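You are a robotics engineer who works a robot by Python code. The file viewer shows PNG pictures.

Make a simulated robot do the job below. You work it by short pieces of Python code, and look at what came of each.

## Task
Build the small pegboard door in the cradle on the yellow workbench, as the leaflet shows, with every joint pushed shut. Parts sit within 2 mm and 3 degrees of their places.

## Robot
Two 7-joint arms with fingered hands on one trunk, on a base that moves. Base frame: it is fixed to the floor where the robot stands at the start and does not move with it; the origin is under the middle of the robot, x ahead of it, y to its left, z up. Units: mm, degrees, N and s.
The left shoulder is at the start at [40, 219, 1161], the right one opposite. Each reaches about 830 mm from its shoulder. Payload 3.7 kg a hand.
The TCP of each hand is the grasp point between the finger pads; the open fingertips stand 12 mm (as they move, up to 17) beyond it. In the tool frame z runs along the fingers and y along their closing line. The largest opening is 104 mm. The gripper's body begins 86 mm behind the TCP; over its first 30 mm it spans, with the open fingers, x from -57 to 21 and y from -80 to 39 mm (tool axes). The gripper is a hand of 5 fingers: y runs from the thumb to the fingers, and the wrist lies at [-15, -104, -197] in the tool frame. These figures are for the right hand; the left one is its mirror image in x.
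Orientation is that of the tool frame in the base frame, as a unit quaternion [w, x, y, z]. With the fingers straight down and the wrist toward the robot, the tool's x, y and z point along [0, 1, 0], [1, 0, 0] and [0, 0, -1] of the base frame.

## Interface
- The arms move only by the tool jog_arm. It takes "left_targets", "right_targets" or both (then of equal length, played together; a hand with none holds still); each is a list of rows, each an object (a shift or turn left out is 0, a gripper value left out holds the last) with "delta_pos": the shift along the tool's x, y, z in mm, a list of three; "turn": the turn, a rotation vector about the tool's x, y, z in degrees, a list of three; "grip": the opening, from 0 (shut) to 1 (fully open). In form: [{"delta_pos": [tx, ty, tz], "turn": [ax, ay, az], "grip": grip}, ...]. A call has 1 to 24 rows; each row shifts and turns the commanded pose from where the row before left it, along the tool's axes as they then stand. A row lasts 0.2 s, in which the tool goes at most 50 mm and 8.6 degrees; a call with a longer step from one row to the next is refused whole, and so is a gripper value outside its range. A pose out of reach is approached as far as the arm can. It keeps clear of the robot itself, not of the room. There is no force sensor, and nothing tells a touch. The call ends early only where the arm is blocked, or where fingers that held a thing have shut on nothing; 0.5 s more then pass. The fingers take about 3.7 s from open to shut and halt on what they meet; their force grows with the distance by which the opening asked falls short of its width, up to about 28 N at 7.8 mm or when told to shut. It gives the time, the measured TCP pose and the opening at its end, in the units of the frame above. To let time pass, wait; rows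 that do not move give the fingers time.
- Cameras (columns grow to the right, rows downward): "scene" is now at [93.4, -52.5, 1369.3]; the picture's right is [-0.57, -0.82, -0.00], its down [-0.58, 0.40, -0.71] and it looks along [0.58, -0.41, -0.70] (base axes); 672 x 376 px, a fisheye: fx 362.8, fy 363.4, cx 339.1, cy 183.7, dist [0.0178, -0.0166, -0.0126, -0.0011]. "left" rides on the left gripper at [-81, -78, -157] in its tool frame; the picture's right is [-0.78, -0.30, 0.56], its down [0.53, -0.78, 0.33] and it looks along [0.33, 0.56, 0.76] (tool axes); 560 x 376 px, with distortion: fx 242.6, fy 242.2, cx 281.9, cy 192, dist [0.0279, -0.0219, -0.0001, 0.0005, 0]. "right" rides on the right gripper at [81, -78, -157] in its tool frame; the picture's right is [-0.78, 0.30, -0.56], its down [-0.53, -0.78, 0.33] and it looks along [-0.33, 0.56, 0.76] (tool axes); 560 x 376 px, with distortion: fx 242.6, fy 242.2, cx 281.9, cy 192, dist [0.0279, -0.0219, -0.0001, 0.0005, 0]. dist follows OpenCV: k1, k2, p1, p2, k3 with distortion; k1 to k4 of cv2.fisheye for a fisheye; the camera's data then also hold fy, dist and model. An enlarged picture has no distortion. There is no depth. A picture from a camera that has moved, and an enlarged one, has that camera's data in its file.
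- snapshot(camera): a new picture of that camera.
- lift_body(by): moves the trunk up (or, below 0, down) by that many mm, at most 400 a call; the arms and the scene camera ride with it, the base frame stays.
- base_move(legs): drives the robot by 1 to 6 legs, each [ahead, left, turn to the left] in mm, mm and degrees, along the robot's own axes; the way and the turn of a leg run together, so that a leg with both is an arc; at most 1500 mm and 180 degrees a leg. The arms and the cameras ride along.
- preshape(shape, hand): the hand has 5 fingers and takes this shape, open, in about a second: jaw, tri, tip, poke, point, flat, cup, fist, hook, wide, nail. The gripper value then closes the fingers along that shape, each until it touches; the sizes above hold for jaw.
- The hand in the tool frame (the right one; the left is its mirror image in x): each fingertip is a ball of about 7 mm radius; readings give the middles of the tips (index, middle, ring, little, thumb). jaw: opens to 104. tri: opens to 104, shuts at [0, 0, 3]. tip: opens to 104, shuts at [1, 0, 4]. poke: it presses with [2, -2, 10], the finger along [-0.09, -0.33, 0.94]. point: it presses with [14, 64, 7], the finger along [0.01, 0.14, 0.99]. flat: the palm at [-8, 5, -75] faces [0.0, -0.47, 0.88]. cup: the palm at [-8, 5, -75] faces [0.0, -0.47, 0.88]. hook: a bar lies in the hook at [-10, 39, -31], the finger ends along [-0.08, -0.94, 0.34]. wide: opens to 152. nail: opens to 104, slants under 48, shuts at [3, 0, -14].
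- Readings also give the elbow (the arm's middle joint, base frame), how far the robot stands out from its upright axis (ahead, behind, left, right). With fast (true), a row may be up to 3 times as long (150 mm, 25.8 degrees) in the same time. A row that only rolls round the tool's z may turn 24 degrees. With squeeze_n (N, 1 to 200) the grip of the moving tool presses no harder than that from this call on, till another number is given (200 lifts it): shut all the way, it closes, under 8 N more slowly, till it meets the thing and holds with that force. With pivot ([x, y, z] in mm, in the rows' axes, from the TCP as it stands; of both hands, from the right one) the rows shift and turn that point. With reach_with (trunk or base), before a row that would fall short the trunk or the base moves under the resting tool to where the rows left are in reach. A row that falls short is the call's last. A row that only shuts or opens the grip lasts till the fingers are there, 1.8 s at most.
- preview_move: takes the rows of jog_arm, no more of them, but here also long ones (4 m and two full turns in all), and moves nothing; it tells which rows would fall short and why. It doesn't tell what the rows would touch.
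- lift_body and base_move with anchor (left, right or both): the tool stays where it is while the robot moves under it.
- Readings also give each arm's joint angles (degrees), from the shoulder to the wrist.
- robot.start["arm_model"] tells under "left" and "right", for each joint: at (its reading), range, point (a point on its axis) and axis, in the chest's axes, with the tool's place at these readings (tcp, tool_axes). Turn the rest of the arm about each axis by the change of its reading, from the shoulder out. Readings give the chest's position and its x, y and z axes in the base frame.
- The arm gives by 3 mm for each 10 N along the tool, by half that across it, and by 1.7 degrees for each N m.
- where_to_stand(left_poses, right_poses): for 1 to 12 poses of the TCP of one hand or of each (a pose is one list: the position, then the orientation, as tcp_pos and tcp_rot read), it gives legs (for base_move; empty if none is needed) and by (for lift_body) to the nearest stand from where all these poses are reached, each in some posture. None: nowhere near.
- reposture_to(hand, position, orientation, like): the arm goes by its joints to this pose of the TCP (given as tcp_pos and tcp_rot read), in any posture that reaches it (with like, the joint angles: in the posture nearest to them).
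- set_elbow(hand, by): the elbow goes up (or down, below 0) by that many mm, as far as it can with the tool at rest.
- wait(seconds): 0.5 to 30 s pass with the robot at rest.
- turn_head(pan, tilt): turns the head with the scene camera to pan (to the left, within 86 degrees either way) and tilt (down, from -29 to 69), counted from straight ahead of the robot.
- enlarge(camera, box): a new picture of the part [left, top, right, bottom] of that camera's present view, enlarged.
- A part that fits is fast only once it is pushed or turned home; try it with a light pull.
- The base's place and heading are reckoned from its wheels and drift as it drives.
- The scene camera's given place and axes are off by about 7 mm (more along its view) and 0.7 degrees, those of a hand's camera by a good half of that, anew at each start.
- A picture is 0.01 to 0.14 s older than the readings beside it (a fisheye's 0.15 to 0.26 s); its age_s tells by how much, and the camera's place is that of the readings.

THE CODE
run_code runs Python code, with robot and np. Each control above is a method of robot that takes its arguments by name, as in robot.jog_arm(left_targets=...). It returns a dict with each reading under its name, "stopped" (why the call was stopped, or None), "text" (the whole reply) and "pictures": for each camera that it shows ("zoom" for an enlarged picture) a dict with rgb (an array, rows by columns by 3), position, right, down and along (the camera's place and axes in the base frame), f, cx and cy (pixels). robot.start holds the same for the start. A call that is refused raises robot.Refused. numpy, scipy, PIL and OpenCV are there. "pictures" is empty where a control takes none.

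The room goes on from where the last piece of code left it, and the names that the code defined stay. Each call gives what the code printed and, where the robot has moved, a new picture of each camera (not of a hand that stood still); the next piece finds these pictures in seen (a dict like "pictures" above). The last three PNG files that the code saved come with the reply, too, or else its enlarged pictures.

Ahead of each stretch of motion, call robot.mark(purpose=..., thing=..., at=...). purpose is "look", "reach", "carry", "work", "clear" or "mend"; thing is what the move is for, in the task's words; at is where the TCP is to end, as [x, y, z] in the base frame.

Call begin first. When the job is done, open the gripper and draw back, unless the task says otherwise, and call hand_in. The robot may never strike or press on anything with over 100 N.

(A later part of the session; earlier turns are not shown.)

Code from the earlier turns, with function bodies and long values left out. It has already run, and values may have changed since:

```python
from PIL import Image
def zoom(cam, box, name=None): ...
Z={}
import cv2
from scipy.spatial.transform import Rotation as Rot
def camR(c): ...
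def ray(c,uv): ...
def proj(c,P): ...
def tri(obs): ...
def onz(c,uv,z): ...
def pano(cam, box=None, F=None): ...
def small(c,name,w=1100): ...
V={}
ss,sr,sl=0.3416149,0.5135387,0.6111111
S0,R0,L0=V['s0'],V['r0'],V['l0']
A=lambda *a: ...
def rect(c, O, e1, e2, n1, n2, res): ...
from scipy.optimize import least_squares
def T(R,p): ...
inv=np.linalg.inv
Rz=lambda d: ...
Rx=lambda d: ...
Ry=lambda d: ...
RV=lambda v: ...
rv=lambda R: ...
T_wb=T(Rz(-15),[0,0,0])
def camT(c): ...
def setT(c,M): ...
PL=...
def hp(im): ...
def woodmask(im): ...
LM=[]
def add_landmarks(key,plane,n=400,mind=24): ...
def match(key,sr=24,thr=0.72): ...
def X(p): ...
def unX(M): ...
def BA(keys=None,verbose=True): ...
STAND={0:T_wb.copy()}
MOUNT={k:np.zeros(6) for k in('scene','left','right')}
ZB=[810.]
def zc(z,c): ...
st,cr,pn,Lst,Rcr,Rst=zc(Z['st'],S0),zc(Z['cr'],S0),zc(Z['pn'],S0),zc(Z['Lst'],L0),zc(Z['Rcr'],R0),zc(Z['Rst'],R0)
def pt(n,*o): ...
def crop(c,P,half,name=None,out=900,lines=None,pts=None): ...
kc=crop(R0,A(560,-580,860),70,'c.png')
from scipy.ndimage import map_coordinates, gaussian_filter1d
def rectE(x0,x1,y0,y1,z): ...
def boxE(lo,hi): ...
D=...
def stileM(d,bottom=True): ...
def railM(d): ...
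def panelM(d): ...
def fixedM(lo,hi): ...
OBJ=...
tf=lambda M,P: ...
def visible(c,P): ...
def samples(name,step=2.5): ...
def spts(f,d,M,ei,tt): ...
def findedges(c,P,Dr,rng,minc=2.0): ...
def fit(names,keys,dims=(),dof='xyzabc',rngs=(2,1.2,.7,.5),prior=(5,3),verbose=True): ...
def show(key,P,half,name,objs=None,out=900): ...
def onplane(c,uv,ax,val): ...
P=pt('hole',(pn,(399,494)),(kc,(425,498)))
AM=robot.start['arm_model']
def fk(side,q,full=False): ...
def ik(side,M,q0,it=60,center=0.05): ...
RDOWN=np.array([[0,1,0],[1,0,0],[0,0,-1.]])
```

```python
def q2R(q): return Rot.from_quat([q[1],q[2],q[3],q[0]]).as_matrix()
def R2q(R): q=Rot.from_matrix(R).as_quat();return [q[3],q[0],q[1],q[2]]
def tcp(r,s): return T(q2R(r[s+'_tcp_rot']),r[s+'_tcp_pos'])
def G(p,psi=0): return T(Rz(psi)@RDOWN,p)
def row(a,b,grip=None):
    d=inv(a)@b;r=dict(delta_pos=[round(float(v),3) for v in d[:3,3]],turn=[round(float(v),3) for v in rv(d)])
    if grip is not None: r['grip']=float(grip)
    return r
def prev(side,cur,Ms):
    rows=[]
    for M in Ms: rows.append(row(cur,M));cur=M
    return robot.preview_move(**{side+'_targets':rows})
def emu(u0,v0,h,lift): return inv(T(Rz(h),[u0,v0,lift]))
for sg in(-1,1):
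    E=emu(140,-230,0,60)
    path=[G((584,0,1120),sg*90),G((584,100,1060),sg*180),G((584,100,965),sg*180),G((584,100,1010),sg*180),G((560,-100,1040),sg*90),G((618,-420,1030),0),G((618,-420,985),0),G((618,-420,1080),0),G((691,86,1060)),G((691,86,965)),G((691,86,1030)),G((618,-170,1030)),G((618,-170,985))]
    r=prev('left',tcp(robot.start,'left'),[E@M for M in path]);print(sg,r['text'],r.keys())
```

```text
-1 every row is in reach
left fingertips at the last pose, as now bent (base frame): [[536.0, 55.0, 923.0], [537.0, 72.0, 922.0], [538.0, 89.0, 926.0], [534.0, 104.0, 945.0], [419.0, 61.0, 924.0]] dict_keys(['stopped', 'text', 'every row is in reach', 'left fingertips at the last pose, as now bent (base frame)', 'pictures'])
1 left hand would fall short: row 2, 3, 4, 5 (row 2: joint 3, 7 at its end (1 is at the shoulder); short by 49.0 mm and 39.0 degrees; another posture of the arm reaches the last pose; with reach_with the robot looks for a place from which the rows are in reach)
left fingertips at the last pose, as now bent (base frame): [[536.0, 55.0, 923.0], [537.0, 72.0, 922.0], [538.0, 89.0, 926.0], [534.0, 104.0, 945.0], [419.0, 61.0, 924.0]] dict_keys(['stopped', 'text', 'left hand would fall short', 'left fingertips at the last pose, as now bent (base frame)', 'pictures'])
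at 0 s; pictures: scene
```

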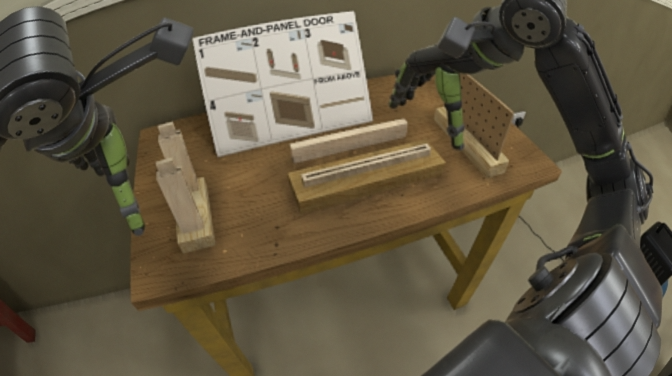

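```python
pathL=[G((584,0,1120),-90),G((584,100,1060),-179.9),G((584,100,960),-179.9),G((584,100,1010),-179.9),G((560,-100,1040),-90),G((618,-420,1030),0),G((618,-420,975),0),G((618,-420,1080),0),G((691,86,1060)),G((691,86,960)),G((691,86,1030)),G((618,-170,1030)),G((618,-170,975))]
pathR=[G((647,-581,1030),90),G((647,-581,950),90),G((647,-581,1010),90),G((600,-450,1200),45),G((618,-280,1200),0),G((618,-280,985),0),G((618,-280,1080),0),G((737,-285,1080),0),G((737,-285,835),0),G((737,-285,1100),0),G((618,-280,1100),0),G((618,-280,1030),0)]
for u0,v0,h,lift in [(140,-230,0,0),(110,-230,0,0),(110,-230,0,60),(80,-230,0,60),(140,-280,0,60),(140,-280,0,0),(140,-200,0,60),(140,-230,0,60),(170,-260,0,60),(140,-230,15,60)]:
    E=emu(u0,v0,h,lift)
    a=prev('left',tcp(robot.start,'left'),[E@M for M in pathL])['text'].split('\n')[0];b=prev('right',tcp(robot.start,'right'),[E@M for M in pathR])['text'].split('\n')[0]
    print((u0,v0,h,lift),a[:150],'|',b[:150])
E=emu(140,-230,0,60+1160)
for side,path in(('left',pathL),('right',pathR)):
    q=robot.start[side+'_joint angles']
    for M in path:
        q,e,mg=ik(side,E@M,q,100,.3);print(side,M[:3,3],q.round(),round(e,1),round(mg),tf(inv(E),fk(side,q,True)[1][3]).round())
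```

```text
(140, -230, 0, 0) every row is in reach | right hand would fall short: row 7, 12 (row 7: the arm would meet the other arm; short by 67.0 mm and 0.0 degrees; the last pose is in reach with the 
(110, -230, 0, 0) every row is in reach | every row is in reach
(110, -230, 0, 60) every row is in reach | right hand would fall short: row 6, 7, 12 (row 6: the arm would meet the other arm; short by 87.0 mm and 0.0 degrees; another posture of the arm reach
(80, -230, 0, 60) every row is in reach | every row is in reach
(140, -280, 0, 60) every row is in reach | right hand would fall short: row 5, 6, 7, 8, 9, 10, 11, 12 (row 5: the arm would meet the other arm; short by 14.0 mm and 4.0 degrees; the last pose i
(140, -280, 0, 0) every row is in reach | right hand would fall short: row 6, 7, 8, 9, 10, 11, 12 (row 6: the arm would meet the other arm; short by 178.0 mm and 0.0 degrees; the last pose is 
(140, -200, 0, 60) every row is in reach | every row is in reach
(140, -230, 0, 60) every row is in reach | right hand would fall short: row 6, 7, 8, 12 (row 6: the arm would meet the other arm; short by 103.0 mm and 0.0 degrees; another posture of the arm r
(170, -260, 0, 60) every row is in reach | right hand would fall short: row 5, 6, 7, 8, 9, 10, 11, 12 (row 5: the arm would meet the other arm; short by 14.0 mm and 4.0 degrees; the last pose i
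(140, -230, 15, 60) left hand would fall short: row 6, 7, 8, 9 (row 6: the arm would meet the robot's body; short by 136.0 mm and 38.0 degrees; another posture of the arm | every row is in reach
left [ 584.    0. 1120.] [ 86.  57. -66.  94. 118. -87. -50.] 0.0 28 [ 365.  249. 1215.]
left [ 584.  100. 1060.] [ 107.   42. -114.   71.  123. -115. -152.] 9.4 0 [ 416.  191. 1286.]
left [584. 100. 960.] [  90.   43. -103.   70.  111. -111. -152.] 0.0 4 [ 423.  194. 1217.]
left [ 584.  100. 1010.] [  98.   44. -106.   71.  116. -115. -151.] 0.0 0 [ 420.  196. 1247.]
left [ 560. -100. 1040.] [ 74.  50. -66. 107. 105. -74. -37.] 0.0 37 [ 390.  222. 1168.]
left [ 618. -420. 1030.] [ 94. -16. -94.  71.  59. -85.  90.] 0.0 7 [ 477. -114. 1243.]
left [ 618. -420.  975.] [ 84. -16. -93.  71.  48. -86.  89.] 0.0 7 [ 477. -114. 1189.]
left [ 618. -420. 1080.] [103. -16. -94.  70.  67. -85.  88.] 0.0 7 [ 471. -115. 1286.]
left [ 691.   86. 1060.] [ 83.  62. -74. 100.  66. -71.  39.] 0.0 44 [ 346.  261. 1205.]
left [691.  86. 960.] [ 64.  60. -67.  99.  54. -63.  41.] 0.0 45 [ 338.  257. 1151.]
left [ 691.   86. 1030.] [ 76.  61. -70. 100.  62. -69.  40.] 0.0 44 [ 344.  260. 1185.]
left [ 618. -170. 1030.] [ 95.  30. -95. 114.  56. -83.  87.] 0.0 30 [ 462.  133. 1245.]
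left [ 618. -170.  975.] [ 84.  30. -93. 113.  46. -84.  87.] 0.0 31 [ 461.  133. 1190.]
right [ 647. -581. 1030.] [ 78.  55. -67.  64. 115. -93. -80.] 0.0 22 [ 371. -697. 1188.]
right [ 647. -581.  950.] [ 65.  53. -60.  62. 110. -88. -85.] 0.0 27 [ 369. -690. 1145.]
right [ 647. -581. 1010.] [ 74.  55. -65.  64. 114. -92. -81.] 0.0 23 [ 370. -697. 1177.]
right [ 600. -450. 1200.] [101.  60. -71. 104. 102. -80.   2.] 0.0 35 [ 347. -713. 1262.]
right [ 618. -280. 1200.] [120.  27. -93. 104.  83. -85.  77.] 0.0 30 [ 430. -575. 1367.]
right [ 618. -280.  985.] [ 86.  29. -93. 113.  48. -84.  88.] 0.0 31 [ 465. -584. 1203.]
right [ 618. -280. 1080.] [104.  29. -95. 113.  65. -83.  86.] 0.0 31 [ 457. -583. 1291.]
right [ 737. -285. 1080.] [ 95.  22. -87.  84.  61. -78.  64.] 0.0 37 [ 478. -548. 1250.]
right [ 737. -285.  835.] [ 57.  17. -72.  73.  27. -66.  60.] 0.0 40 [ 441. -521. 1058.]
right [ 737. -285. 1100.] [ 98.  22. -88.  83.  64. -79.  63.] 0.0 36 [ 477. -547. 1264.]
right [ 618. -280. 1100.] [107.  29. -95. 112.  69. -83.  85.] 0.0 32 [ 453. -582. 1306.]
right [ 618. -280. 1030.] [ 95.  29. -95. 114.  56. -83.  88.] 0.0 30 [ 464. -584. 1247.]
at 0 s; pictures: scene
```

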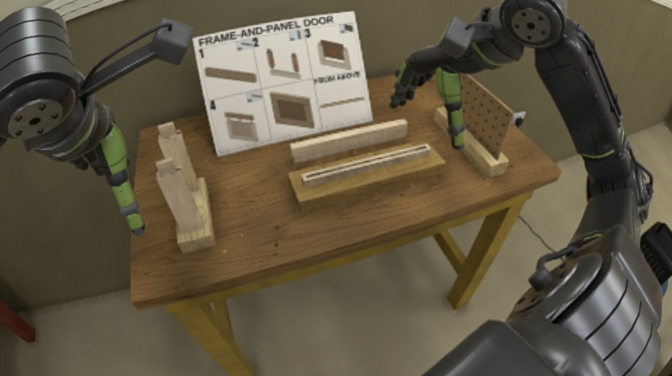

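```python
print('cable',onz(S0,A(883,512)/ss,0),onz(S0,A(1000,610)/ss,0))
print('legs',onz(S0,A(752,691)/ss,0),onz(R0,A(212,510)/sr,0))
for u0,v0,lift in[(125,-275,0),(125,-275,50),(125,-250,0),(150,-275,0)]:
    E=emu(u0,v0,0,lift+1160);q=robot.start['left_joint angles']
    print(u0,v0,lift,prev('left',tcp(robot.start,'left'),[emu(u0,v0,0,lift)@M for M in pathL])['text'].split('\n')[0])
    for M in pathL[:7]:
        q,e,mg=ik('left',E@M,q,200,.3);print('  ',M[:3,3],q.round(),round(e,1),round(mg),tf(inv(E),fk('left',q,True)[1][3]).round())
z=zoom('scene',[430,130,672,372],'a.png')
```

```text
cable [  824.93 -1315.28     0.  ] [  485.72 -1363.91     0.  ]
legs [ 521.85 -695.13    0.  ] [521.12 152.79   0.  ]
125 -275 0 every row is in reach
   [ 584.    0. 1120.] [ 98.  57. -72.  81. 124. -96. -55.] 0.0 19 [ 351.  200. 1192.]
   [ 584.  100. 1060.] [ 118.   38. -129.   58.  128. -115. -166.] 36.3 0 [ 399.  127. 1273.]
   [584. 100. 960.] [ 101.   43. -112.   62.  115. -115. -162.] 8.0 0 [ 405.  149. 1198.]
   [ 584.  100. 1010.] [ 110.   41. -121.   61.  122. -115. -163.] 20.4 0 [ 402.  142. 1237.]
   [ 560. -100. 1040.] [ 82.  53. -65. 100. 114. -82. -42.] 0.0 33 [ 368.  189. 1141.]
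   [ 618. -420. 1030.] [105.  -8. -95.  78.  69. -84.  87.] 0.0 15 [ 465. -116. 1238.]
   [ 618. -420.  975.] [ 96.  -7. -95.  79.  60. -84.  89.] 0.0 16 [ 474. -115. 1192.]
125 -275 50 every row is in reach
   [ 584.    0. 1120.] [ 89.  59. -69.  85. 121. -92. -57.] 0.0 23 [ 344.  208. 1215.]
   [ 584.  100. 1060.] [ 110.   41. -121.   61.  122. -115. -163.] 20.4 0 [ 402.  142. 1287.]
   [584. 100. 960.] [  92.   43. -105.   61.  109. -114. -162.] 0.0 1 [ 407.  150. 1212.]
   [ 584.  100. 1010.] [ 101.   43. -112.   62.  115. -115. -162.] 8.0 0 [ 405.  149. 1248.]
   [ 560. -100. 1040.] [ 74.  54. -64. 102. 109. -78. -44.] 0.0 37 [ 361.  191. 1164.]
   [ 618. -420. 1030.] [ 97.  -8. -95.  79.  61. -84.  89.] 0.0 15 [ 473. -115. 1246.]
   [ 618. -420.  975.] [ 87.  -7. -94.  79.  51. -85.  89.] 0.0 16 [ 475. -115. 1193.]
125 -250 0 every row is in reach
   [ 584.    0. 1120.] [ 97.  55. -70.  84. 123. -94. -52.] 0.0 21 [ 360.  219. 1191.]
   [ 584.  100. 1060.] [ 118.   37. -127.   61.  129. -115. -162.] 32.6 0 [ 403.  148. 1273.]
   [584. 100. 960.] [ 100.   42. -110.   65.  116. -115. -157.] 5.5 0 [ 410.  169. 1197.]
   [ 584.  100. 1010.] [ 109.   40. -118.   64.  123. -115. -159.] 17.2 0 [ 407.  161. 1236.]
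   [ 560. -100. 1040.] [ 83.  50. -65. 101. 112. -80. -38.] 0.0 35 [ 381.  202. 1140.]
   [ 618. -420. 1030.] [104. -12. -94.  72.  68. -84.  86.] 0.0 11 [ 460. -116. 1232.]
   [ 618. -420.  975.] [ 95. -12. -94.  73.  59. -84.  88.] 0.0 11 [ 468. -115. 1186.]
150 -275 0 every row is in reach
   [ 584.    0. 1120.] [ 97.  61. -71.  88. 125. -95. -52.] 0.0 20 [ 359.  213. 1188.]
   [ 584.  100. 1060.] [ 121.   43. -128.   68.  128. -115. -161.] 29.7 0 [ 403.  150. 1276.]
   [584. 100. 960.] [ 101.   48. -111.   71.  115. -115. -157.] 4.3 0 [ 411.  170. 1198.]
   [ 584.  100. 1010.] [ 112.   46. -119.   71.  122. -115. -158.] 15.7 0 [ 407.  163. 1237.]
   [ 560. -100. 1040.] [ 81.  56. -64. 106. 114. -81. -39.] 0.0 34 [ 379.  200. 1140.]
   [ 618. -420. 1030.] [107.  -7. -96.  83.  71. -85.  92.] 0.0 16 [ 487. -114. 1250.]
   [ 618. -420.  975.] [ 98.  -7. -97.  84.  62. -85.  95.] 0.0 16 [ 498. -113. 1203.]
at 0 s; pictures: scene, a.png
```

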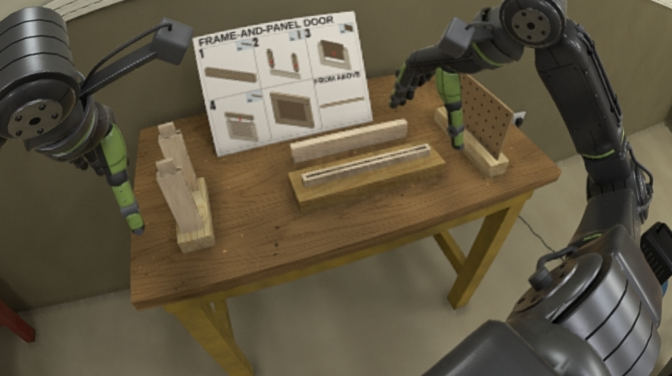

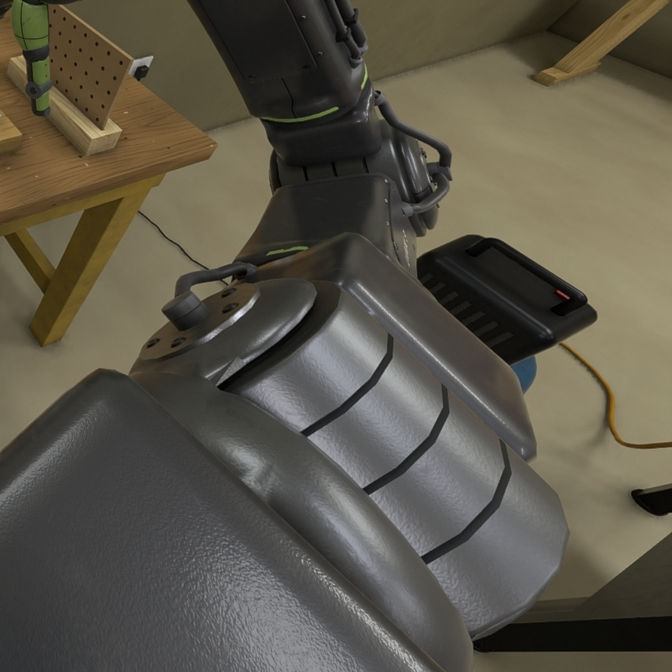

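```python
k=zc(z,S0)
for n,p in dict(ball=(525,392),foot=(633,497),cable=(615,440),heater=(510,365),heater2=(420,258)).items(): print(n,onz(k,p,0),onz(k,p,300))
Image.fromarray(cv2.resize(robot.start['pictures']['scene']['rgb'],None,fx=2,fy=2)).save('a.png')
```

```text
ball [  -37.05 -1842.79     0.  ] [   -6.05 -1445.57   300.  ]
foot [ -270.49 -1788.72     0.  ] [ -188.38 -1403.34   300.  ]
cable [ -187.26 -1912.12     0.  ] [ -123.38 -1499.72   300.  ]
heater [   22.02 -1892.75     0.  ] [   40.08 -1484.59   300.  ]
heater2 [  344.69 -2041.49     0.  ] [  292.1  -1600.77   300.  ]
at 0 s; pictures: a.png
```

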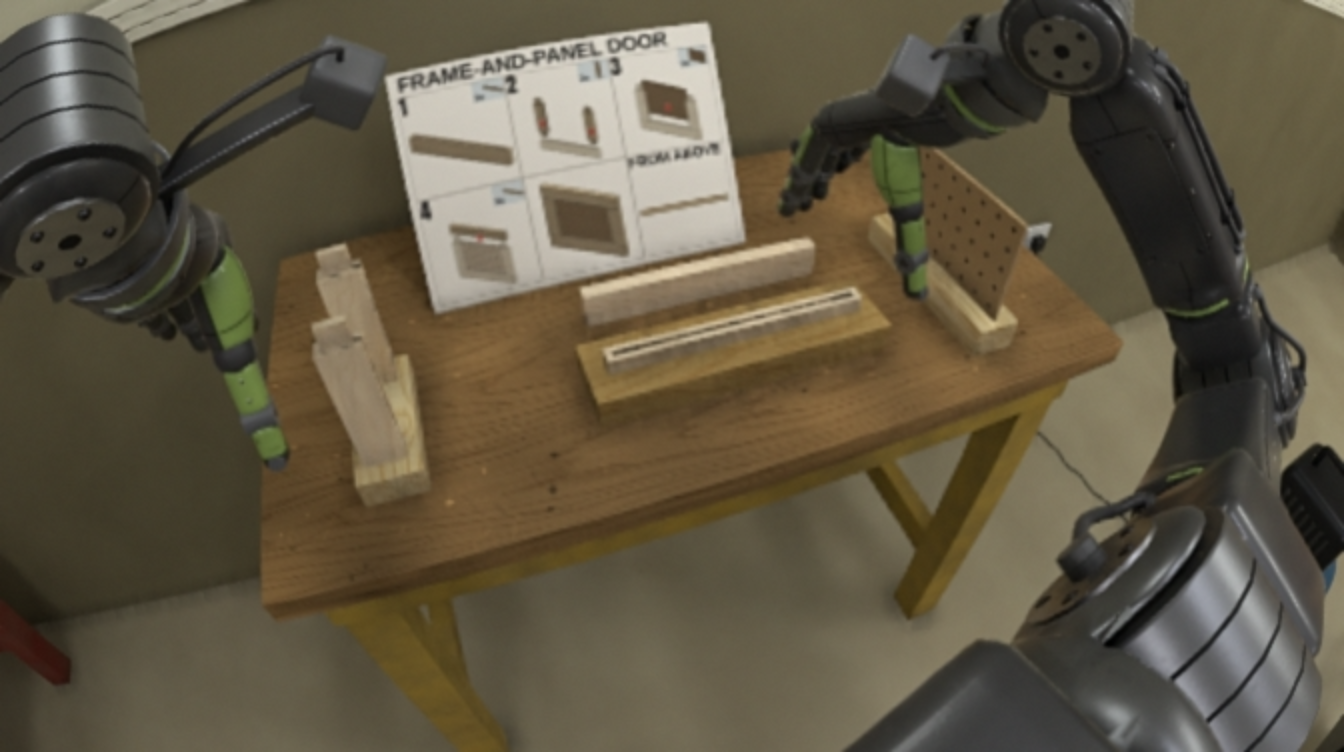

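```python
tw=tf(T_wb,A(130,-265,0));al=Rz(7.5)@tw/0.997;print(al)
robot.mark(purpose='reach',thing='stiles and cradle on the workbench',at=[float(v) for v in tf(T_wb,A(556,-266,1164))])
r=robot.base_move(legs=[[float(al[0]),float(al[1]),-15.]]);print(r['text'])
if not r['stopped']:
    r=robot.lift_body(by=50);print(r['text'])
RD=r
```

```text
[  94.58 -280.54    0.  ]
time_s: 2.6
left_tcp_pos: [475.7, -399.8, 1112.4]
left_tcp_rot: [-0.003, 0.79, 0.613, 0.0]
left_finger_gap: 103.8
left_shape: jaw
left_fingertips: [[-6.0, 58.9, 3.1], [11.4, 59.1, 4.8], [28.3, 60.1, -0.4], [43.0, 57.0, -19.0], [-0.1, -59.4, 2.5]]
left_joint angles: [108.3, 19.0, -79.5, 111.0, 74.9, -100.1, 89.1]
left_elbow: [456.9, -78.7, 1260.5]
right_tcp_pos: [307.9, -749.9, 1089.3]
right_tcp_rot: [-0.003, 0.79, 0.613, 0.002]
right_finger_gap: 103.7
right_shape: jaw
right_fingertips: [[6.3, 58.0, 2.4], [-11.6, 59.4, 4.6], [-28.0, 58.6, 0.2], [-43.2, 57.0, -19.5], [0.1, -58.9, 1.7]]
right_joint angles: [16.7, 71.3, 26.7, 129.4, 79.5, -105.0, 30.6]
right_elbow: [17.3, -820.3, 1078.2]
trunk travel left (down, up): [-398.0, 73.0]
robot x, y, heading: [61.5, -288.0, -14.6]
stands out: [503.0, 345.0, 361.0, 600.0]
chest position: [64.6, -294.8, 1160.6]
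chest axes: [[0.9691, -0.2465, -0.0017], [0.2465, 0.9691, 0.0027], [0.001, -0.0031, 1.0]]
head pan, tilt: [-35.0, 44.6]
time_s: 3.8
left_tcp_pos: [477.0, -400.5, 1162.9]
left_tcp_rot: [-0.002, 0.789, 0.614, 0.0]
left_finger_gap: 103.8
left_shape: jaw
left_fingertips: [[-6.0, 58.9, 3.1], [11.4, 59.1, 4.8], [28.3, 60.1, -0.4], [43.0, 57.0, -19.0], [-0.1, -59.4, 2.5]]
left_joint angles: [108.2, 19.0, -79.5, 111.3, 74.8, -100.2, 89.3]
left_elbow: [460.4, -76.1, 1310.3]
right_tcp_pos: [309.3, -747.3, 1138.2]
right_tcp_rot: [-0.001, 0.789, 0.614, 0.001]
right_finger_gap: 103.7
right_shape: jaw
right_fingertips: [[6.3, 58.0, 2.4], [-11.6, 59.4, 4.6], [-28.0, 58.6, 0.2], [-43.2, 57.0, -19.5], [0.1, -58.9, 1.7]]
right_joint angles: [16.6, 71.1, 26.9, 129.5, 79.5, -105.3, 30.5]
right_elbow: [17.8, -818.9, 1129.0]
trunk travel left (down, up): [-448.0, 23.0]
robot x, y, heading: [61.6, -288.0, -14.6]
stands out: [503.0, 308.0, 361.0, 599.0]
chest position: [65.8, -293.8, 1210.3]
chest axes: [[0.9692, -0.2463, -0.0018], [0.2463, 0.9692, 0.0019], [0.0013, -0.0022, 1.0]]
head pan, tilt: [-35.0, 44.6]
at 4 s; pictures: scene, right, left
```

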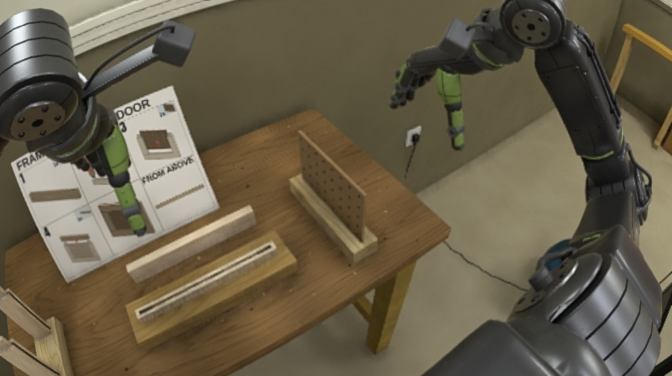

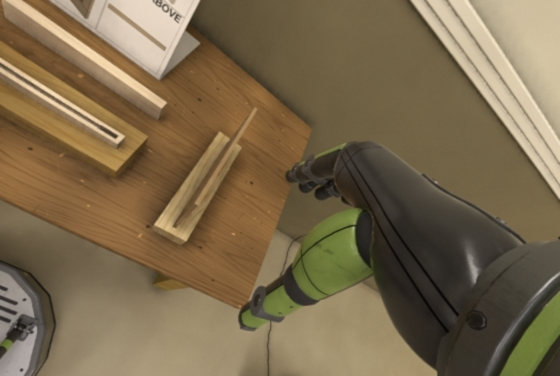

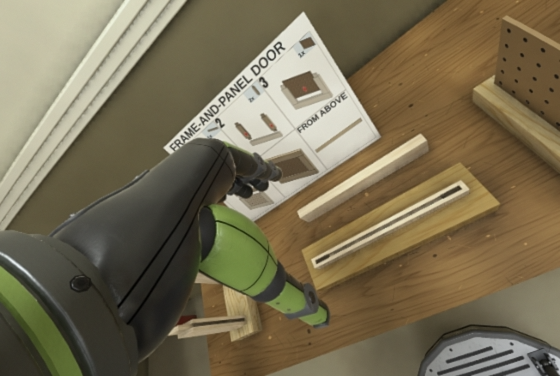

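```python
STAND[1]=T_wb.copy();CUR=[1]
def pnp(key):
    c=V[key];ls=[l for l in LM if key in l['obs'] and l['src']!=key and (l.get('good') or l['plane']=='bench')]
    P=np.array([l['P'] for l in ls]);uv=np.array([l['obs'][key] for l in ls]);M0=camT(c)
    if len(ls)<8: return len(ls),None
    dep=((P-c['position'])@c['along'])[:,None]/c['f'];d=dict(f=c['f'],cx=c['cx'],cy=c['cy'])
    def res(x): setT(d,M0@X(x));return np.r_[((proj(d,P)-uv)*dep).ravel(),x*A(.02,.02,.02,.1,.1,.1)]
    x=np.zeros(6)
    for fs in(3,1,.2): x=least_squares(res,x,loss='cauchy',f_scale=fs).x
    e=np.linalg.norm(res(x)[:-6].reshape(-1,2),axis=1);setT(c,M0@X(x))
    for l,ee in zip(ls,e):
        if ee>2: l['obs'].pop(key)
    return len(ls),round(float(np.median(e)),3)
def grab(key,cam,box=None,sr=20,F=None):
    c=pano(cam,box,F);c['nom']=camT(c);c['stand']=CUR[0];c['rd']={k:v for k,v in RD.items() if k!='pictures'}
    M=inv(STAND[CUR[0]])@c['nom']@X(MOUNT[cam]);setT(c,M);V[key]=c
    a=match(key,sr);b=pnp(key);a=match(key,6);b=pnp(key);print(key,a,b,'shift vs reading',unX(inv(M)@camT(c)))
    return c
P=np.array([l['P'] for l in LM if l['plane']=='leaf' and l.get('good')]);m=P.mean(0);nrm=np.linalg.svd(P-m)[2][2]
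print(PL['leaf']['e2'],nrm)
# redo the leaflet landmarks on the measured plane
up=A(nrm[2],0,-nrm[0]);up*=np.sign(up[2]);up/=np.linalg.norm(up);bl=m+up*(815-m[2])/up[2];bl[1]=24.6
PL['leaf'].update(O=bl+up*310+A(0,10,0),e2=-up)
LM[:]=[l for l in LM if l['plane']!='leaf'];add_landmarks('s0','leaf',150);match('r0',8);match('l0',8);BA(verbose=False)
grab('s1','scene',[0,80,460,376],40);grab('r1','right',[0,0,320,310],40);grab('l1','left',[160,0,560,376],40)
print(add_landmarks('s1','bench'),add_landmarks('r1','bench'),add_landmarks('l1','bench'))
for k in V: match(k,8)
BA()
```

```text
[-0.62 -0.   -0.78] [-0.87 -0.    0.5 ]
s1 {'bench': 143, 'leaf': 73} (203, 0.125) shift vs reading [-6.17  7.91 -7.92  0.03  0.41  0.37]
r1 {'bench': 49, 'leaf': 6} (52, 0.101) shift vs reading [-10.14   2.09  -6.12  -0.25   0.07   0.49]
l1 {'bench': 85, 'leaf': 72} (145, 0.118) shift vs reading [-2.84 10.64 -0.01  0.21  0.22  0.27]
162 102 25
s0 290 med 0.051 out 7 [ 103.48  -27.91 1370.83] prior [ 0.48  0.24  0.32 -0.05  0.    0.03]
r0 220 med 0.05 out 5 [ 341.73 -221.27 1246.08] prior [-0.04  0.04 -0.32 -0.03  0.02 -0.04]
l0 133 med 0.047 out 5 [ 357.66   11.95 1270.65] prior [-0.67 -0.37 -0.06  0.01 -0.07  0.06]
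s1 326 med 0.052 out 11 [ 225.71 -308.8  1421.75] prior [-0.44 -0.3  -0.34  0.02  0.03 -0.  ]
r1 129 med 0.043 out 13 [ 406.22 -558.11 1295.13] prior [ 0.08 -0.03  0.42 -0.01 -0.05  0.03]
l1 219 med 0.052 out 7 [ 481.39 -337.09 1318.7 ] prior [ 0.6   0.47  0.06 -0.04  0.06 -0.07]
zb [np.float64(806.7847000554816)] {'scene': array([ 0.92, -1.44, -1.28, -0.23,  0.25,  0.21]), 'left': array([-0.63,  0.97,  0.15, -0.08, -0.04, -0.04]), 'right': array([ 0.39,  0.09,  2.51, -0.11, -0.08, -0.  ])} {0: array([ -0.,   0.,  -0.,  -0.,   0., -15.]), 1: array([  0.37, -11.32,   0.07,  -0.  ,  -0.01, -14.5 ])}
at 4 s; pictures: 150_zoom.png, 151_zoom.png, 152_zoom.png
```

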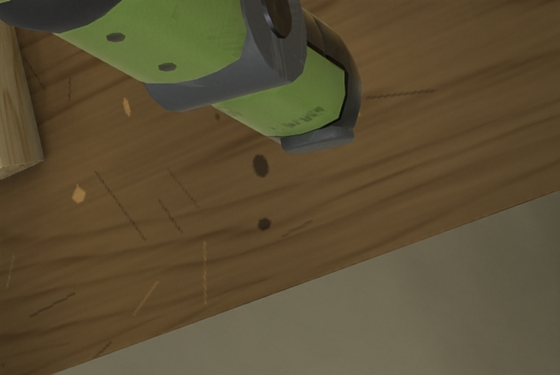

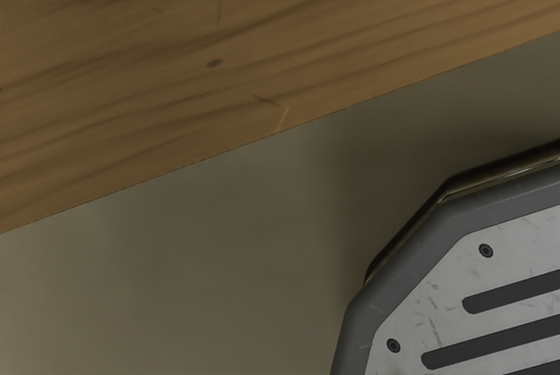

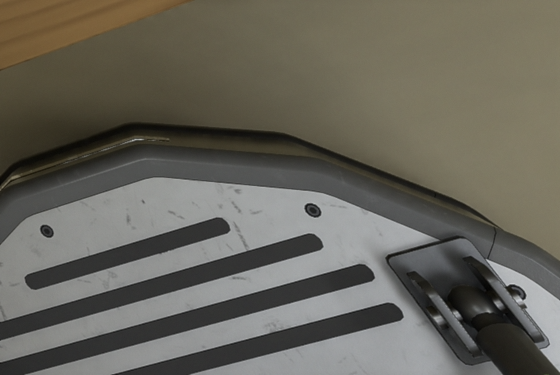

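```python
PL['bench']['O'][2]=ZB[0]
s=1.0056;c0=A(357.3,11.2,1270.6)
for n in('st1','st2','rail','top'): OBJ[n][1][:3,3]=c0+s*(OBJ[n][1][:3,3]-c0)
for k in D: D[k]*=s
def paramBox(a,b,c): return lambda d:(boxE(A(-d[a]/2,-d[b]/2,-d[c]),A(d[a]/2,d[b]/2,0)),[(A(-d[a]/2,-d[b]/2,-d[c]),A(d[a]/2,d[b]/2,0))])
D.update(bx=166.,by=70.,bz=33.,cx=89.,cy=338.,cz=36.,hx=245.,hy=56.,hz=38.)
OBJ['blk']=[paramBox('bx','by','bz'),T(np.eye(3),[639.5,94.8,839.8])]
OBJ['cradle']=[paramBox('cx','cy','cz'),T(np.eye(3),[619.8,-289.6,843])]
OBJ['hold']=[paramBox('hx','hy','hz'),T(np.eye(3),[649,-586,845])]
OBJ['panel']=[panelM,T(Rz(-.6)@Rx(-1.1),[649,-583,978.5])]
KS=list(V)
fit(['st1','st2'],KS,dims=('T','W','L','tt','ty0','ty1','tl','gw'),rngs=(2,1,.7,.5))
fit(['rail','top'],KS,dims=('RL','RH','RT','mw','m1','rgw'),dof='xyzac',rngs=(2,1,.7,.5))
fit('blk',KS,dims=('bx','by','bz'),dof='xyzc');fit('cradle',KS,dims=('cx','cy','cz'),dof='xyzc');fit('hold',KS,dims=('hx','hy','hz'),dof='xyzc',rngs=(4,3,2,1,.5))
fit('panel',KS,dims=('PW','PT'),rngs=(3,2,1,.7,.5))
show('s1',(649,-583,900),150,'a.png');show('r1',(649,-583,900),150,'b.png');show('l1',(649,-483,900),200,'c.png');
```

```text
st1 [585.66  95.43 987.65] euler xyz [-0.03 -0.02 -0.19] sd [0.04 0.04 0.08 0.03 0.03 0.07]
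st2 [694.13  95.31 987.54] euler xyz [-0.05  0.02 -0.45] sd [0.08 0.05 0.09 0.04 0.05 0.08]
[('st1', 's0', 306, 246), ('st1', 'r0', 159, 124), ('st1', 'l0', 307, 257), ('st1', 's1', 295, 257), ('st1', 'l1', 308, 245), ('st2', 's0', 273, 242), ('st2', 'r0', 126, 115), ('st2', 'l0', 283, 244), ('st2', 's1', 306, 277), ('st2', 'l1', 39, 28)] {'T': np.float64(19.57), 'W': np.float64(43.97), 'L': np.float64(146.9), 'tt': np.float64(7.91), 'ty0': np.float64(-14.5), 'ty1': np.float64(14.49), 'tl': np.float64(24.84), 'gw': np.float64(6.58)}
rail [ 619.78 -289.05  862.74] euler xyz [ 0.03 -0.   -0.06] sd [0.03 0.03 0.05 0.03 0.02]
top [ 739.5  -295.21  807.04] euler xyz [-179.99   -0.     -0.06] sd [0.05 0.03 0.07 0.03 0.02]
[('rail', 's0', 243, 239), ('rail', 'r0', 201, 198), ('rail', 'l0', 73, 71), ('rail', 's1', 236, 236), ('rail', 'r1', 153, 151), ('rail', 'l1', 236, 230), ('top', 's0', 186, 184), ('top', 'r0', 150, 144), ('top', 'l0', 93, 90), ('top', 's1', 166, 166), ('top', 'r1', 146, 145), ('top', 'l1', 166, 165)] {'RL': np.float64(295.59), 'RH': np.float64(43.76), 'RT': np.float64(19.71), 'mw': np.float64(8.27), 'm1': np.float64(140.77), 'rgw': np.float64(6.56)}
blk [639.81  95.3  840.05] euler xyz [ 0.    0.   -0.05] sd [0.06 0.03 0.06 0.02]
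[('blk', 's0', 187, 172), ('blk', 'r0', 199, 190), ('blk', 'l0', 185, 173), ('blk', 's1', 197, 179), ('blk', 'l1', 136, 124)] {'bx': np.float64(167.3), 'by': np.float64(68.87), 'bz': np.float64(32.66)}
cradle [ 619.71 -289.04  843.92] euler xyz [ 0.    0.   -0.07] sd [0.03 0.02 0.04 0.01]
[('cradle', 's0', 255, 242), ('cradle', 'r0', 155, 141), ('cradle', 'l0', 122, 119), ('cradle', 's1', 213, 207), ('cradle', 'r1', 162, 149), ('cradle', 'l1', 212, 194)] {'cx': np.float64(88.5), 'cy': np.float64(338.84), 'cz': np.float64(36.55)}
hold [ 649.04 -584.8   845.86] euler xyz [ 0.    0.   -0.06] sd [0.06 0.06 0.09 0.02]
[('hold', 's0', 142, 124), ('hold', 'r0', 102, 89), ('hold', 's1', 122, 115), ('hold', 'r1', 142, 142), ('hold', 'l1', 62, 60)] {'hx': np.float64(246.48), 'hy': np.float64(59.0), 'hz': np.float64(38.65)}
panel [ 647.99 -580.03  979.75] euler xyz [-1.75  0.38 -1.53] sd [0.33 0.37 0.37 0.17 0.11 0.14]
[('panel', 's0', 34, 17), ('panel', 'r0', 19, 8), ('panel', 's1', 36, 19), ('panel', 'r1', 68, 37), ('panel', 'l1', 13, 7)] {'PW': np.float64(218.24), 'PT': np.float64(4.78)}
at 4 s; pictures: a.png, b.png, c.png
```

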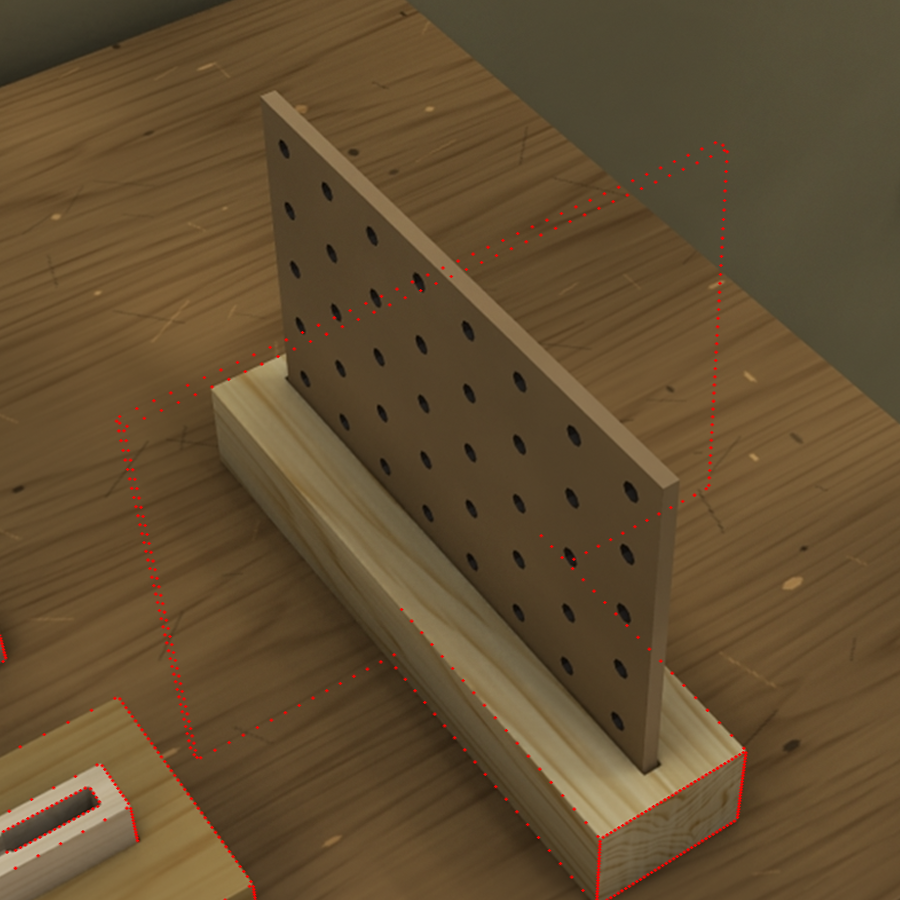

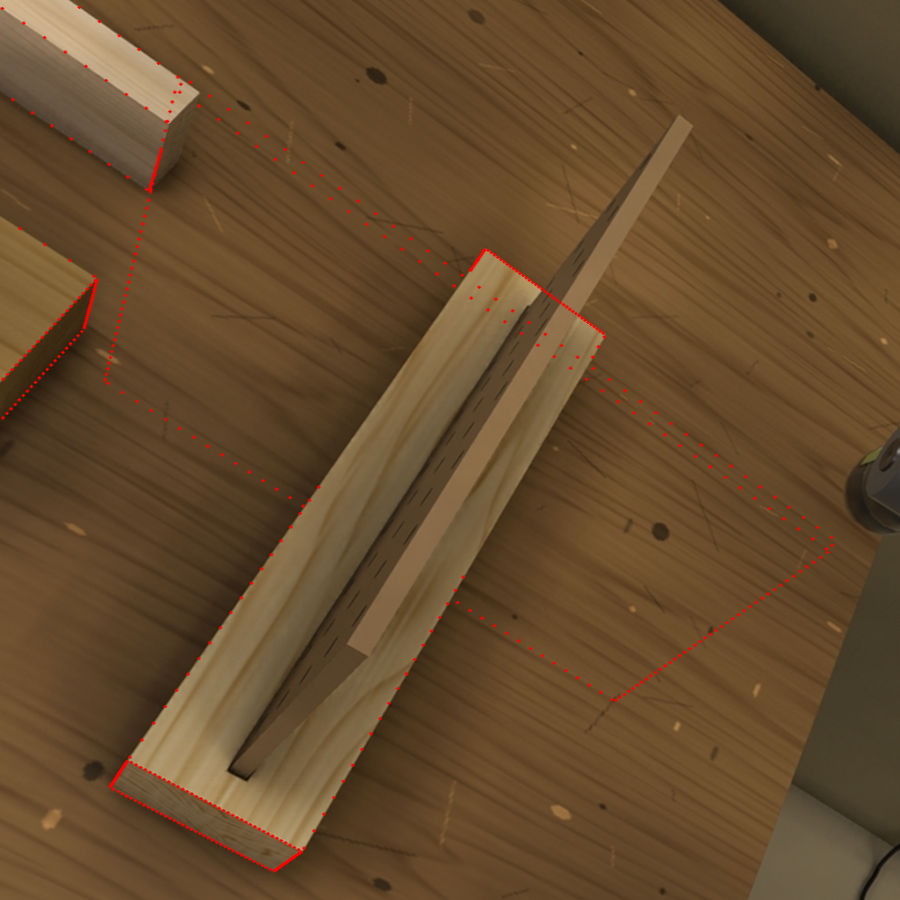

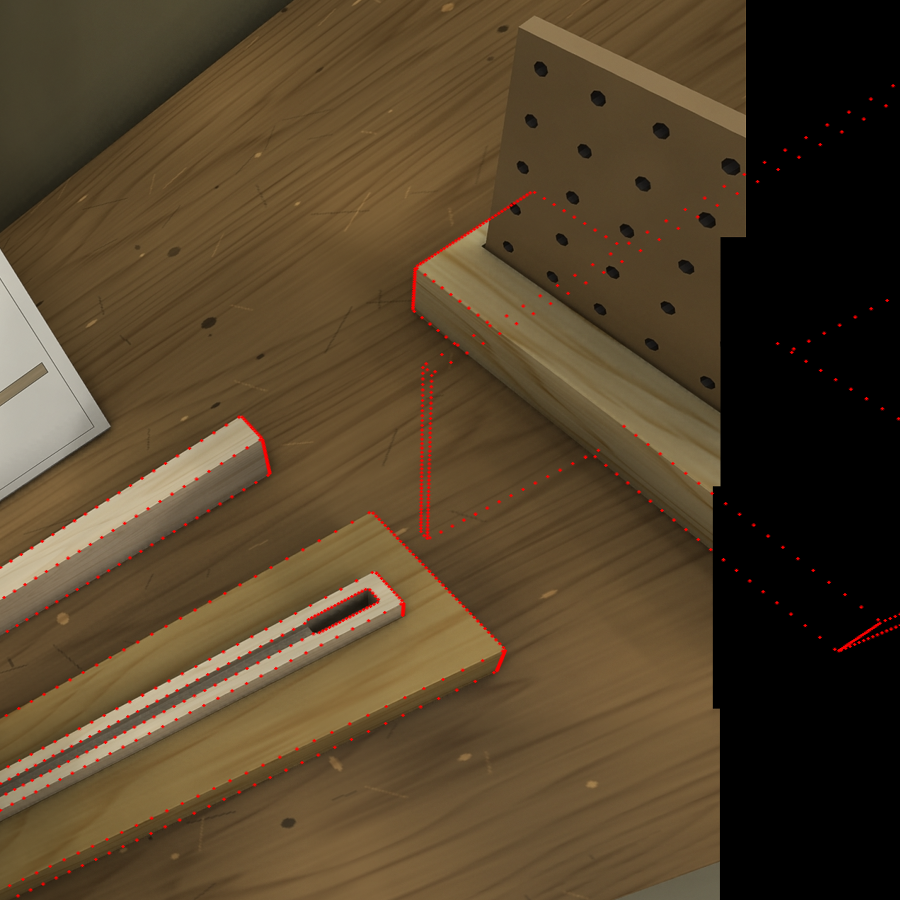

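```python
D.update(PW=221.,PT=5.7,PH=161.)
OBJ['panel']=[panelM,T(Rx(-1.1)@Rz(89.6),[649,-582.3,978])]
fit('panel',KS,dims=('PW','PT'),rngs=(3,2,1,.7,.5))
show('s1',(649,-583,900),150,'a.png');show('l1',(619,-415,860),35,'b.png',objs=[]);show('r1',(619,-415,860),35,'c.png',objs=[]);
print({k:round(float(v),2) for k,v in D.items()})
```

```text
panel [ 649.16 -584.89  978.65] euler xyz [ 0.05 -0.03 89.92] sd [0.03 0.07 0.05 0.03 0.03 0.02]
[('panel', 's0', 136, 131), ('panel', 'r0', 68, 64), ('panel', 's1', 179, 177), ('panel', 'r1', 181, 173), ('panel', 'l1', 66, 65)] {'PW': np.float64(220.83), 'PT': np.float64(5.95)}
{'T': 19.57, 'W': 43.97, 'L': 146.9, 'tt': 7.91, 'ty0': -14.5, 'ty1': 14.49, 'tl': 24.84, 'gw': 6.58, 'gd': 8.04, 'tpx': 0.0, 'tpy': 0.0, 'RL': 295.59, 'RH': 43.76, 'RT': 19.71, 'mw': 8.27, 'm0': 110.62, 'm1': 140.77, 'rgw': 6.56, 'PW': 220.83, 'PH': 161.0, 'PT': 5.95, 'bx': 167.3, 'by': 68.87, 'bz': 32.66, 'cx': 88.5, 'cy': 338.84, 'cz': 36.55, 'hx': 246.48, 'hy': 59.0, 'hz': 38.65}
at 4 s; pictures: a.png, b.png, c.png
```

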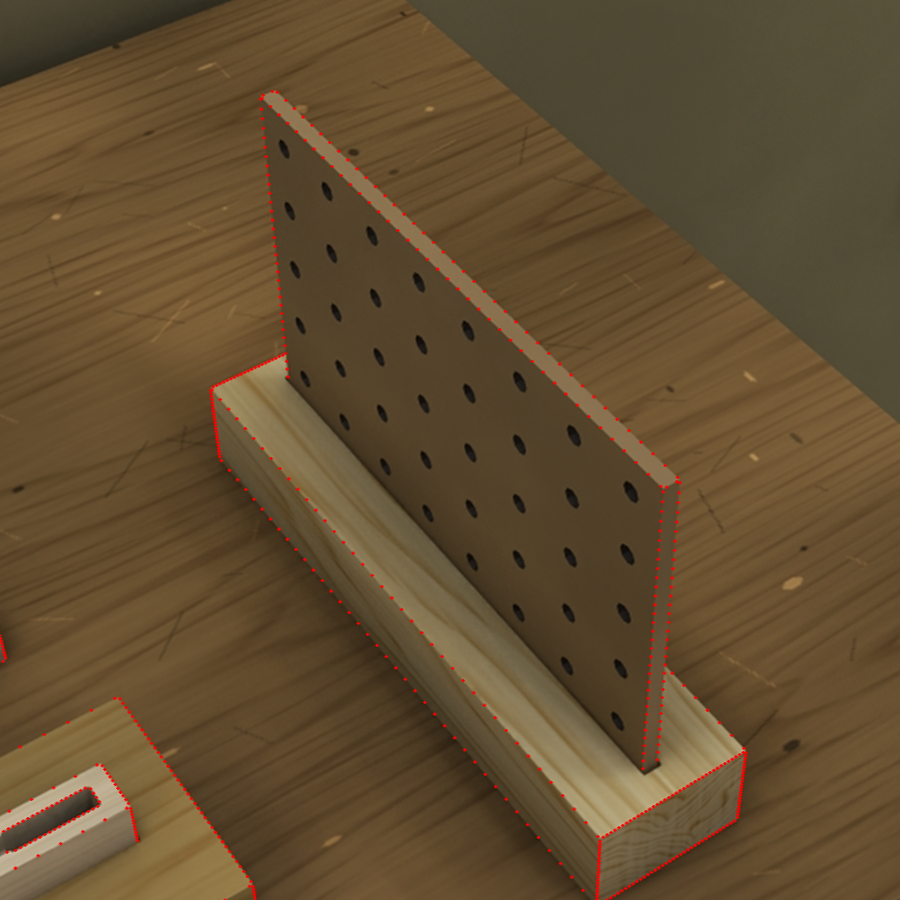

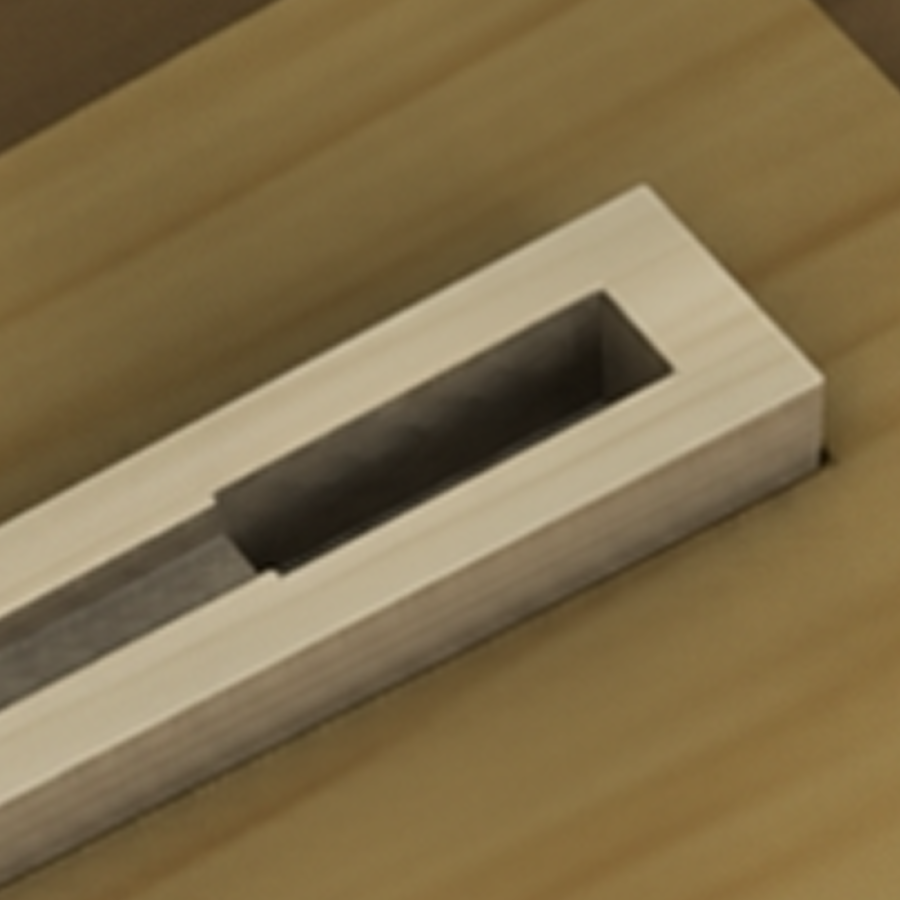

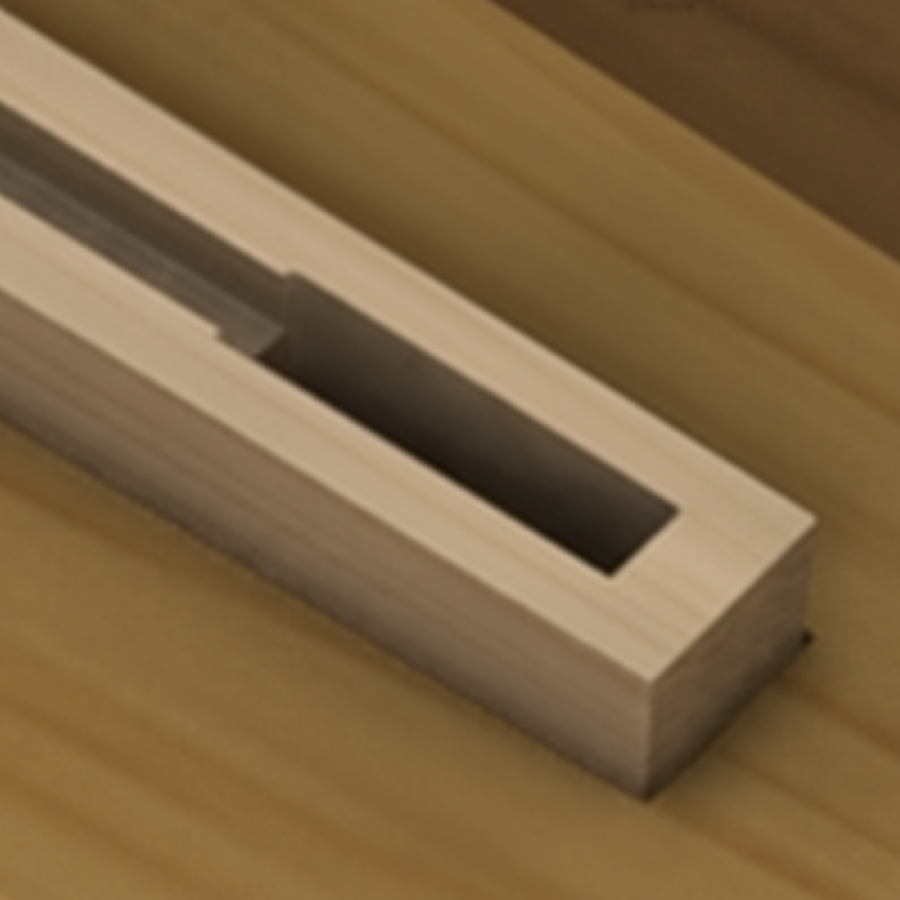

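```python
from scipy.interpolate import PchipInterpolator
def yawtilt(M,ref=0):
    R=M[:3,:3]@RDOWN.T;e=Rot.from_matrix(R).as_euler('zyx',degrees=True) # extrinsic z then y then x
    e[0]=(e[0]-ref+180)%360-180+ref;return e
def fromyt(p,e): return T(Rot.from_euler('zyx',e,degrees=True).as_matrix()@RDOWN,p)
def here(side): return inv(STAND[CUR[0]])@tcp(RD,side)
def path(start,ways,n,grip=None,ref=0,ease=.25):
    Y=[np.r_[start[:3,3],yawtilt(start,ref)]]
    for M in ways: Y.append(np.r_[M[:3,3],yawtilt(M,Y[-1][3])])
    Y=np.array(Y);d=np.diff(Y,axis=0);s=np.r_[0,np.cumsum(np.hypot(np.linalg.norm(d[:,:3],axis=1)/50,np.linalg.norm(d[:,3:],axis=1)/8.6))]
    f=PchipInterpolator(s/s[-1],Y);tt=np.linspace(0,1,801);d=np.diff(f(tt),axis=0)
    c=np.r_[0,np.cumsum(np.maximum(np.linalg.norm(d[:,:3],axis=1)/50,np.linalg.norm(d[:,3:],axis=1)/8.6))]
    m=(np.arange(n)+.5)/n;w=np.minimum(1,np.minimum(m,1-m)/ease+.15);ts=np.interp(np.cumsum(w)/w.sum()*c[-1],c,tt)
    Ms=[fromyt(y[:3],y[3:]) for y in f(ts)];rows=[];cur=start
    for M in Ms: rows.append(row(cur,M,grip));cur=M
    print('max step',round(max(np.linalg.norm(r['delta_pos']) for r in rows),1),round(max(np.linalg.norm(r['turn']) for r in rows),2))
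    return rows
def rep(side):
    M=here(side);print(side,M[:3,3],yawtilt(M),'gap',RD[side+'_finger_gap'],'q',RD[side+'_joint angles'],'elbow',tf(inv(STAND[CUR[0]]),RD[side+'_elbow']).round())
def jog(**kw):
    global RD
    r=robot.jog_arm(**kw);RD={**RD,**r};print('t',r['time_s'],'stopped',r['stopped'],'chest',r.get('chest position'),[k for k in r if k not in robot.start])
    for s in('left','right'):
        if s+'_targets' in kw: rep(s)
    return r
rl=path(here('left'),[G((560,-60,1120),-90),G((585.7,98,1045),-180.2)],24,grip=.55,ease=.1)
rr=path(here('right'),[G((590,-605,1090),50),G((651,-585,1030),89.9)],24,grip=.45)
print(robot.preview_move(left_targets=rl,right_targets=rr)['text'])
```

```text
max step 19.3 8.11
max step 11.5 4.56
every row is in reach
left fingertips at the last pose, as now bent (base frame): [[536.0, -40.0, 1044.0], [531.0, -56.0, 1043.0], [526.0, -72.0, 1047.0], [525.0, -87.0, 1066.0], [648.0, -76.0, 1045.0]]
right fingertips at the last pose, as now bent (base frame): [[490.0, -683.0, 1029.0], [507.0, -686.0, 1028.0], [523.0, -691.0, 1032.0], [537.0, -696.0, 1051.0], [467.0, -798.0, 1030.0]]
at 4 s; pictures: scene
```

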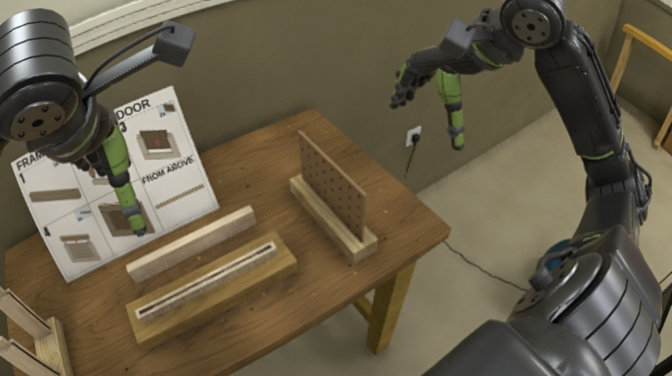

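```python
def mark(purpose,thing,p): robot.mark(purpose=purpose,thing=thing,at=[round(float(v),1) for v in tf(STAND[CUR[0]],np.asarray(p,float))])
mark('reach','near stile of the door',(585.7,98,960))
r=robot.turn_head(pan=0,tilt=48);RD={**RD,**r}
r=robot.preshape(shape='tri',hand='left');RD={**RD,**r};print(r['left_fingertips'])
r=jog(left_targets=rl,right_targets=rr);print(r['text'])
```

```text
[[-9.2, 58.3, 3.6], [8.8, 58.6, 4.1], [25.0, -7.0, -50.0], [35.4, -10.3, -55.2], [-0.1, -59.4, 2.5]]
t 12.1 stopped None chest [66.0, -292.2, 1210.6] ["left joints allow a turn about the tool's z of", "right joints allow a turn about the tool's z of"]
left [ 584.44   98.23 1046.32] [179.96   0.06  -0.25] gap 57.1 q [110.7, 41.8, -121.7, 67.4, 123.8, -115.0, -159.0] elbow [ 403.  164. 1288.]
right [ 648.6  -585.8  1031.58] [89.91  0.15  0.22] gap 47.5 q [63.8, 45.6, -33.2, 66.0, 94.5, -106.4, -72.1] elbow [ 385. -692. 1121.]
time_s: 12.1
left_tcp_pos: [590.6, -62.5, 1046.5]
left_tcp_rot: [-0.002, -0.612, 0.791, -0.001]
left_finger_gap: 57.1
left_shape: tri
left_fingertips: [[-9.1, 35.4, 4.3], [9.7, 36.3, 4.1], [25.2, -6.8, -55.4], [36.1, -7.9, -61.7], [0.1, -37.3, 2.6]]
left_joint angles: [110.7, 41.8, -121.7, 67.4, 123.8, -115.0, -159.0]
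left_elbow: [431.5, 46.5, 1288.4]
right_tcp_pos: [481.4, -740.8, 1031.8]
right_tcp_rot: [-0.001, 0.127, 0.992, 0.002]
right_finger_gap: 47.5
right_shape: jaw
right_fingertips: [[5.8, 30.8, 3.4], [-11.7, 31.3, 3.7], [-26.8, 30.8, 0.3], [-42.0, 33.5, -11.3], [0.0, -30.7, 1.8]]
right_joint angles: [63.8, 45.6, -33.2, 66.0, 94.5, -106.4, -72.1]
right_elbow: [199.1, -777.6, 1121.5]
left joints allow a turn about the tool's z of: [10.0, -330.0]
right joints allow a turn about the tool's z of: [250.0, -90.0]
trunk travel left (down, up): [-448.0, 23.0]
robot x, y, heading: [61.6, -288.0, -14.6]
stands out: [618.0, 308.0, 492.0, 514.0]
chest position: [66.0, -292.2, 1210.6]
chest axes: [[0.9692, -0.2464, -0.0029], [0.2464, 0.9692, 0.0002], [0.0028, -0.0009, 1.0]]
head pan, tilt: [-0.1, 47.9]
at 12 s; pictures: scene, right, left
```

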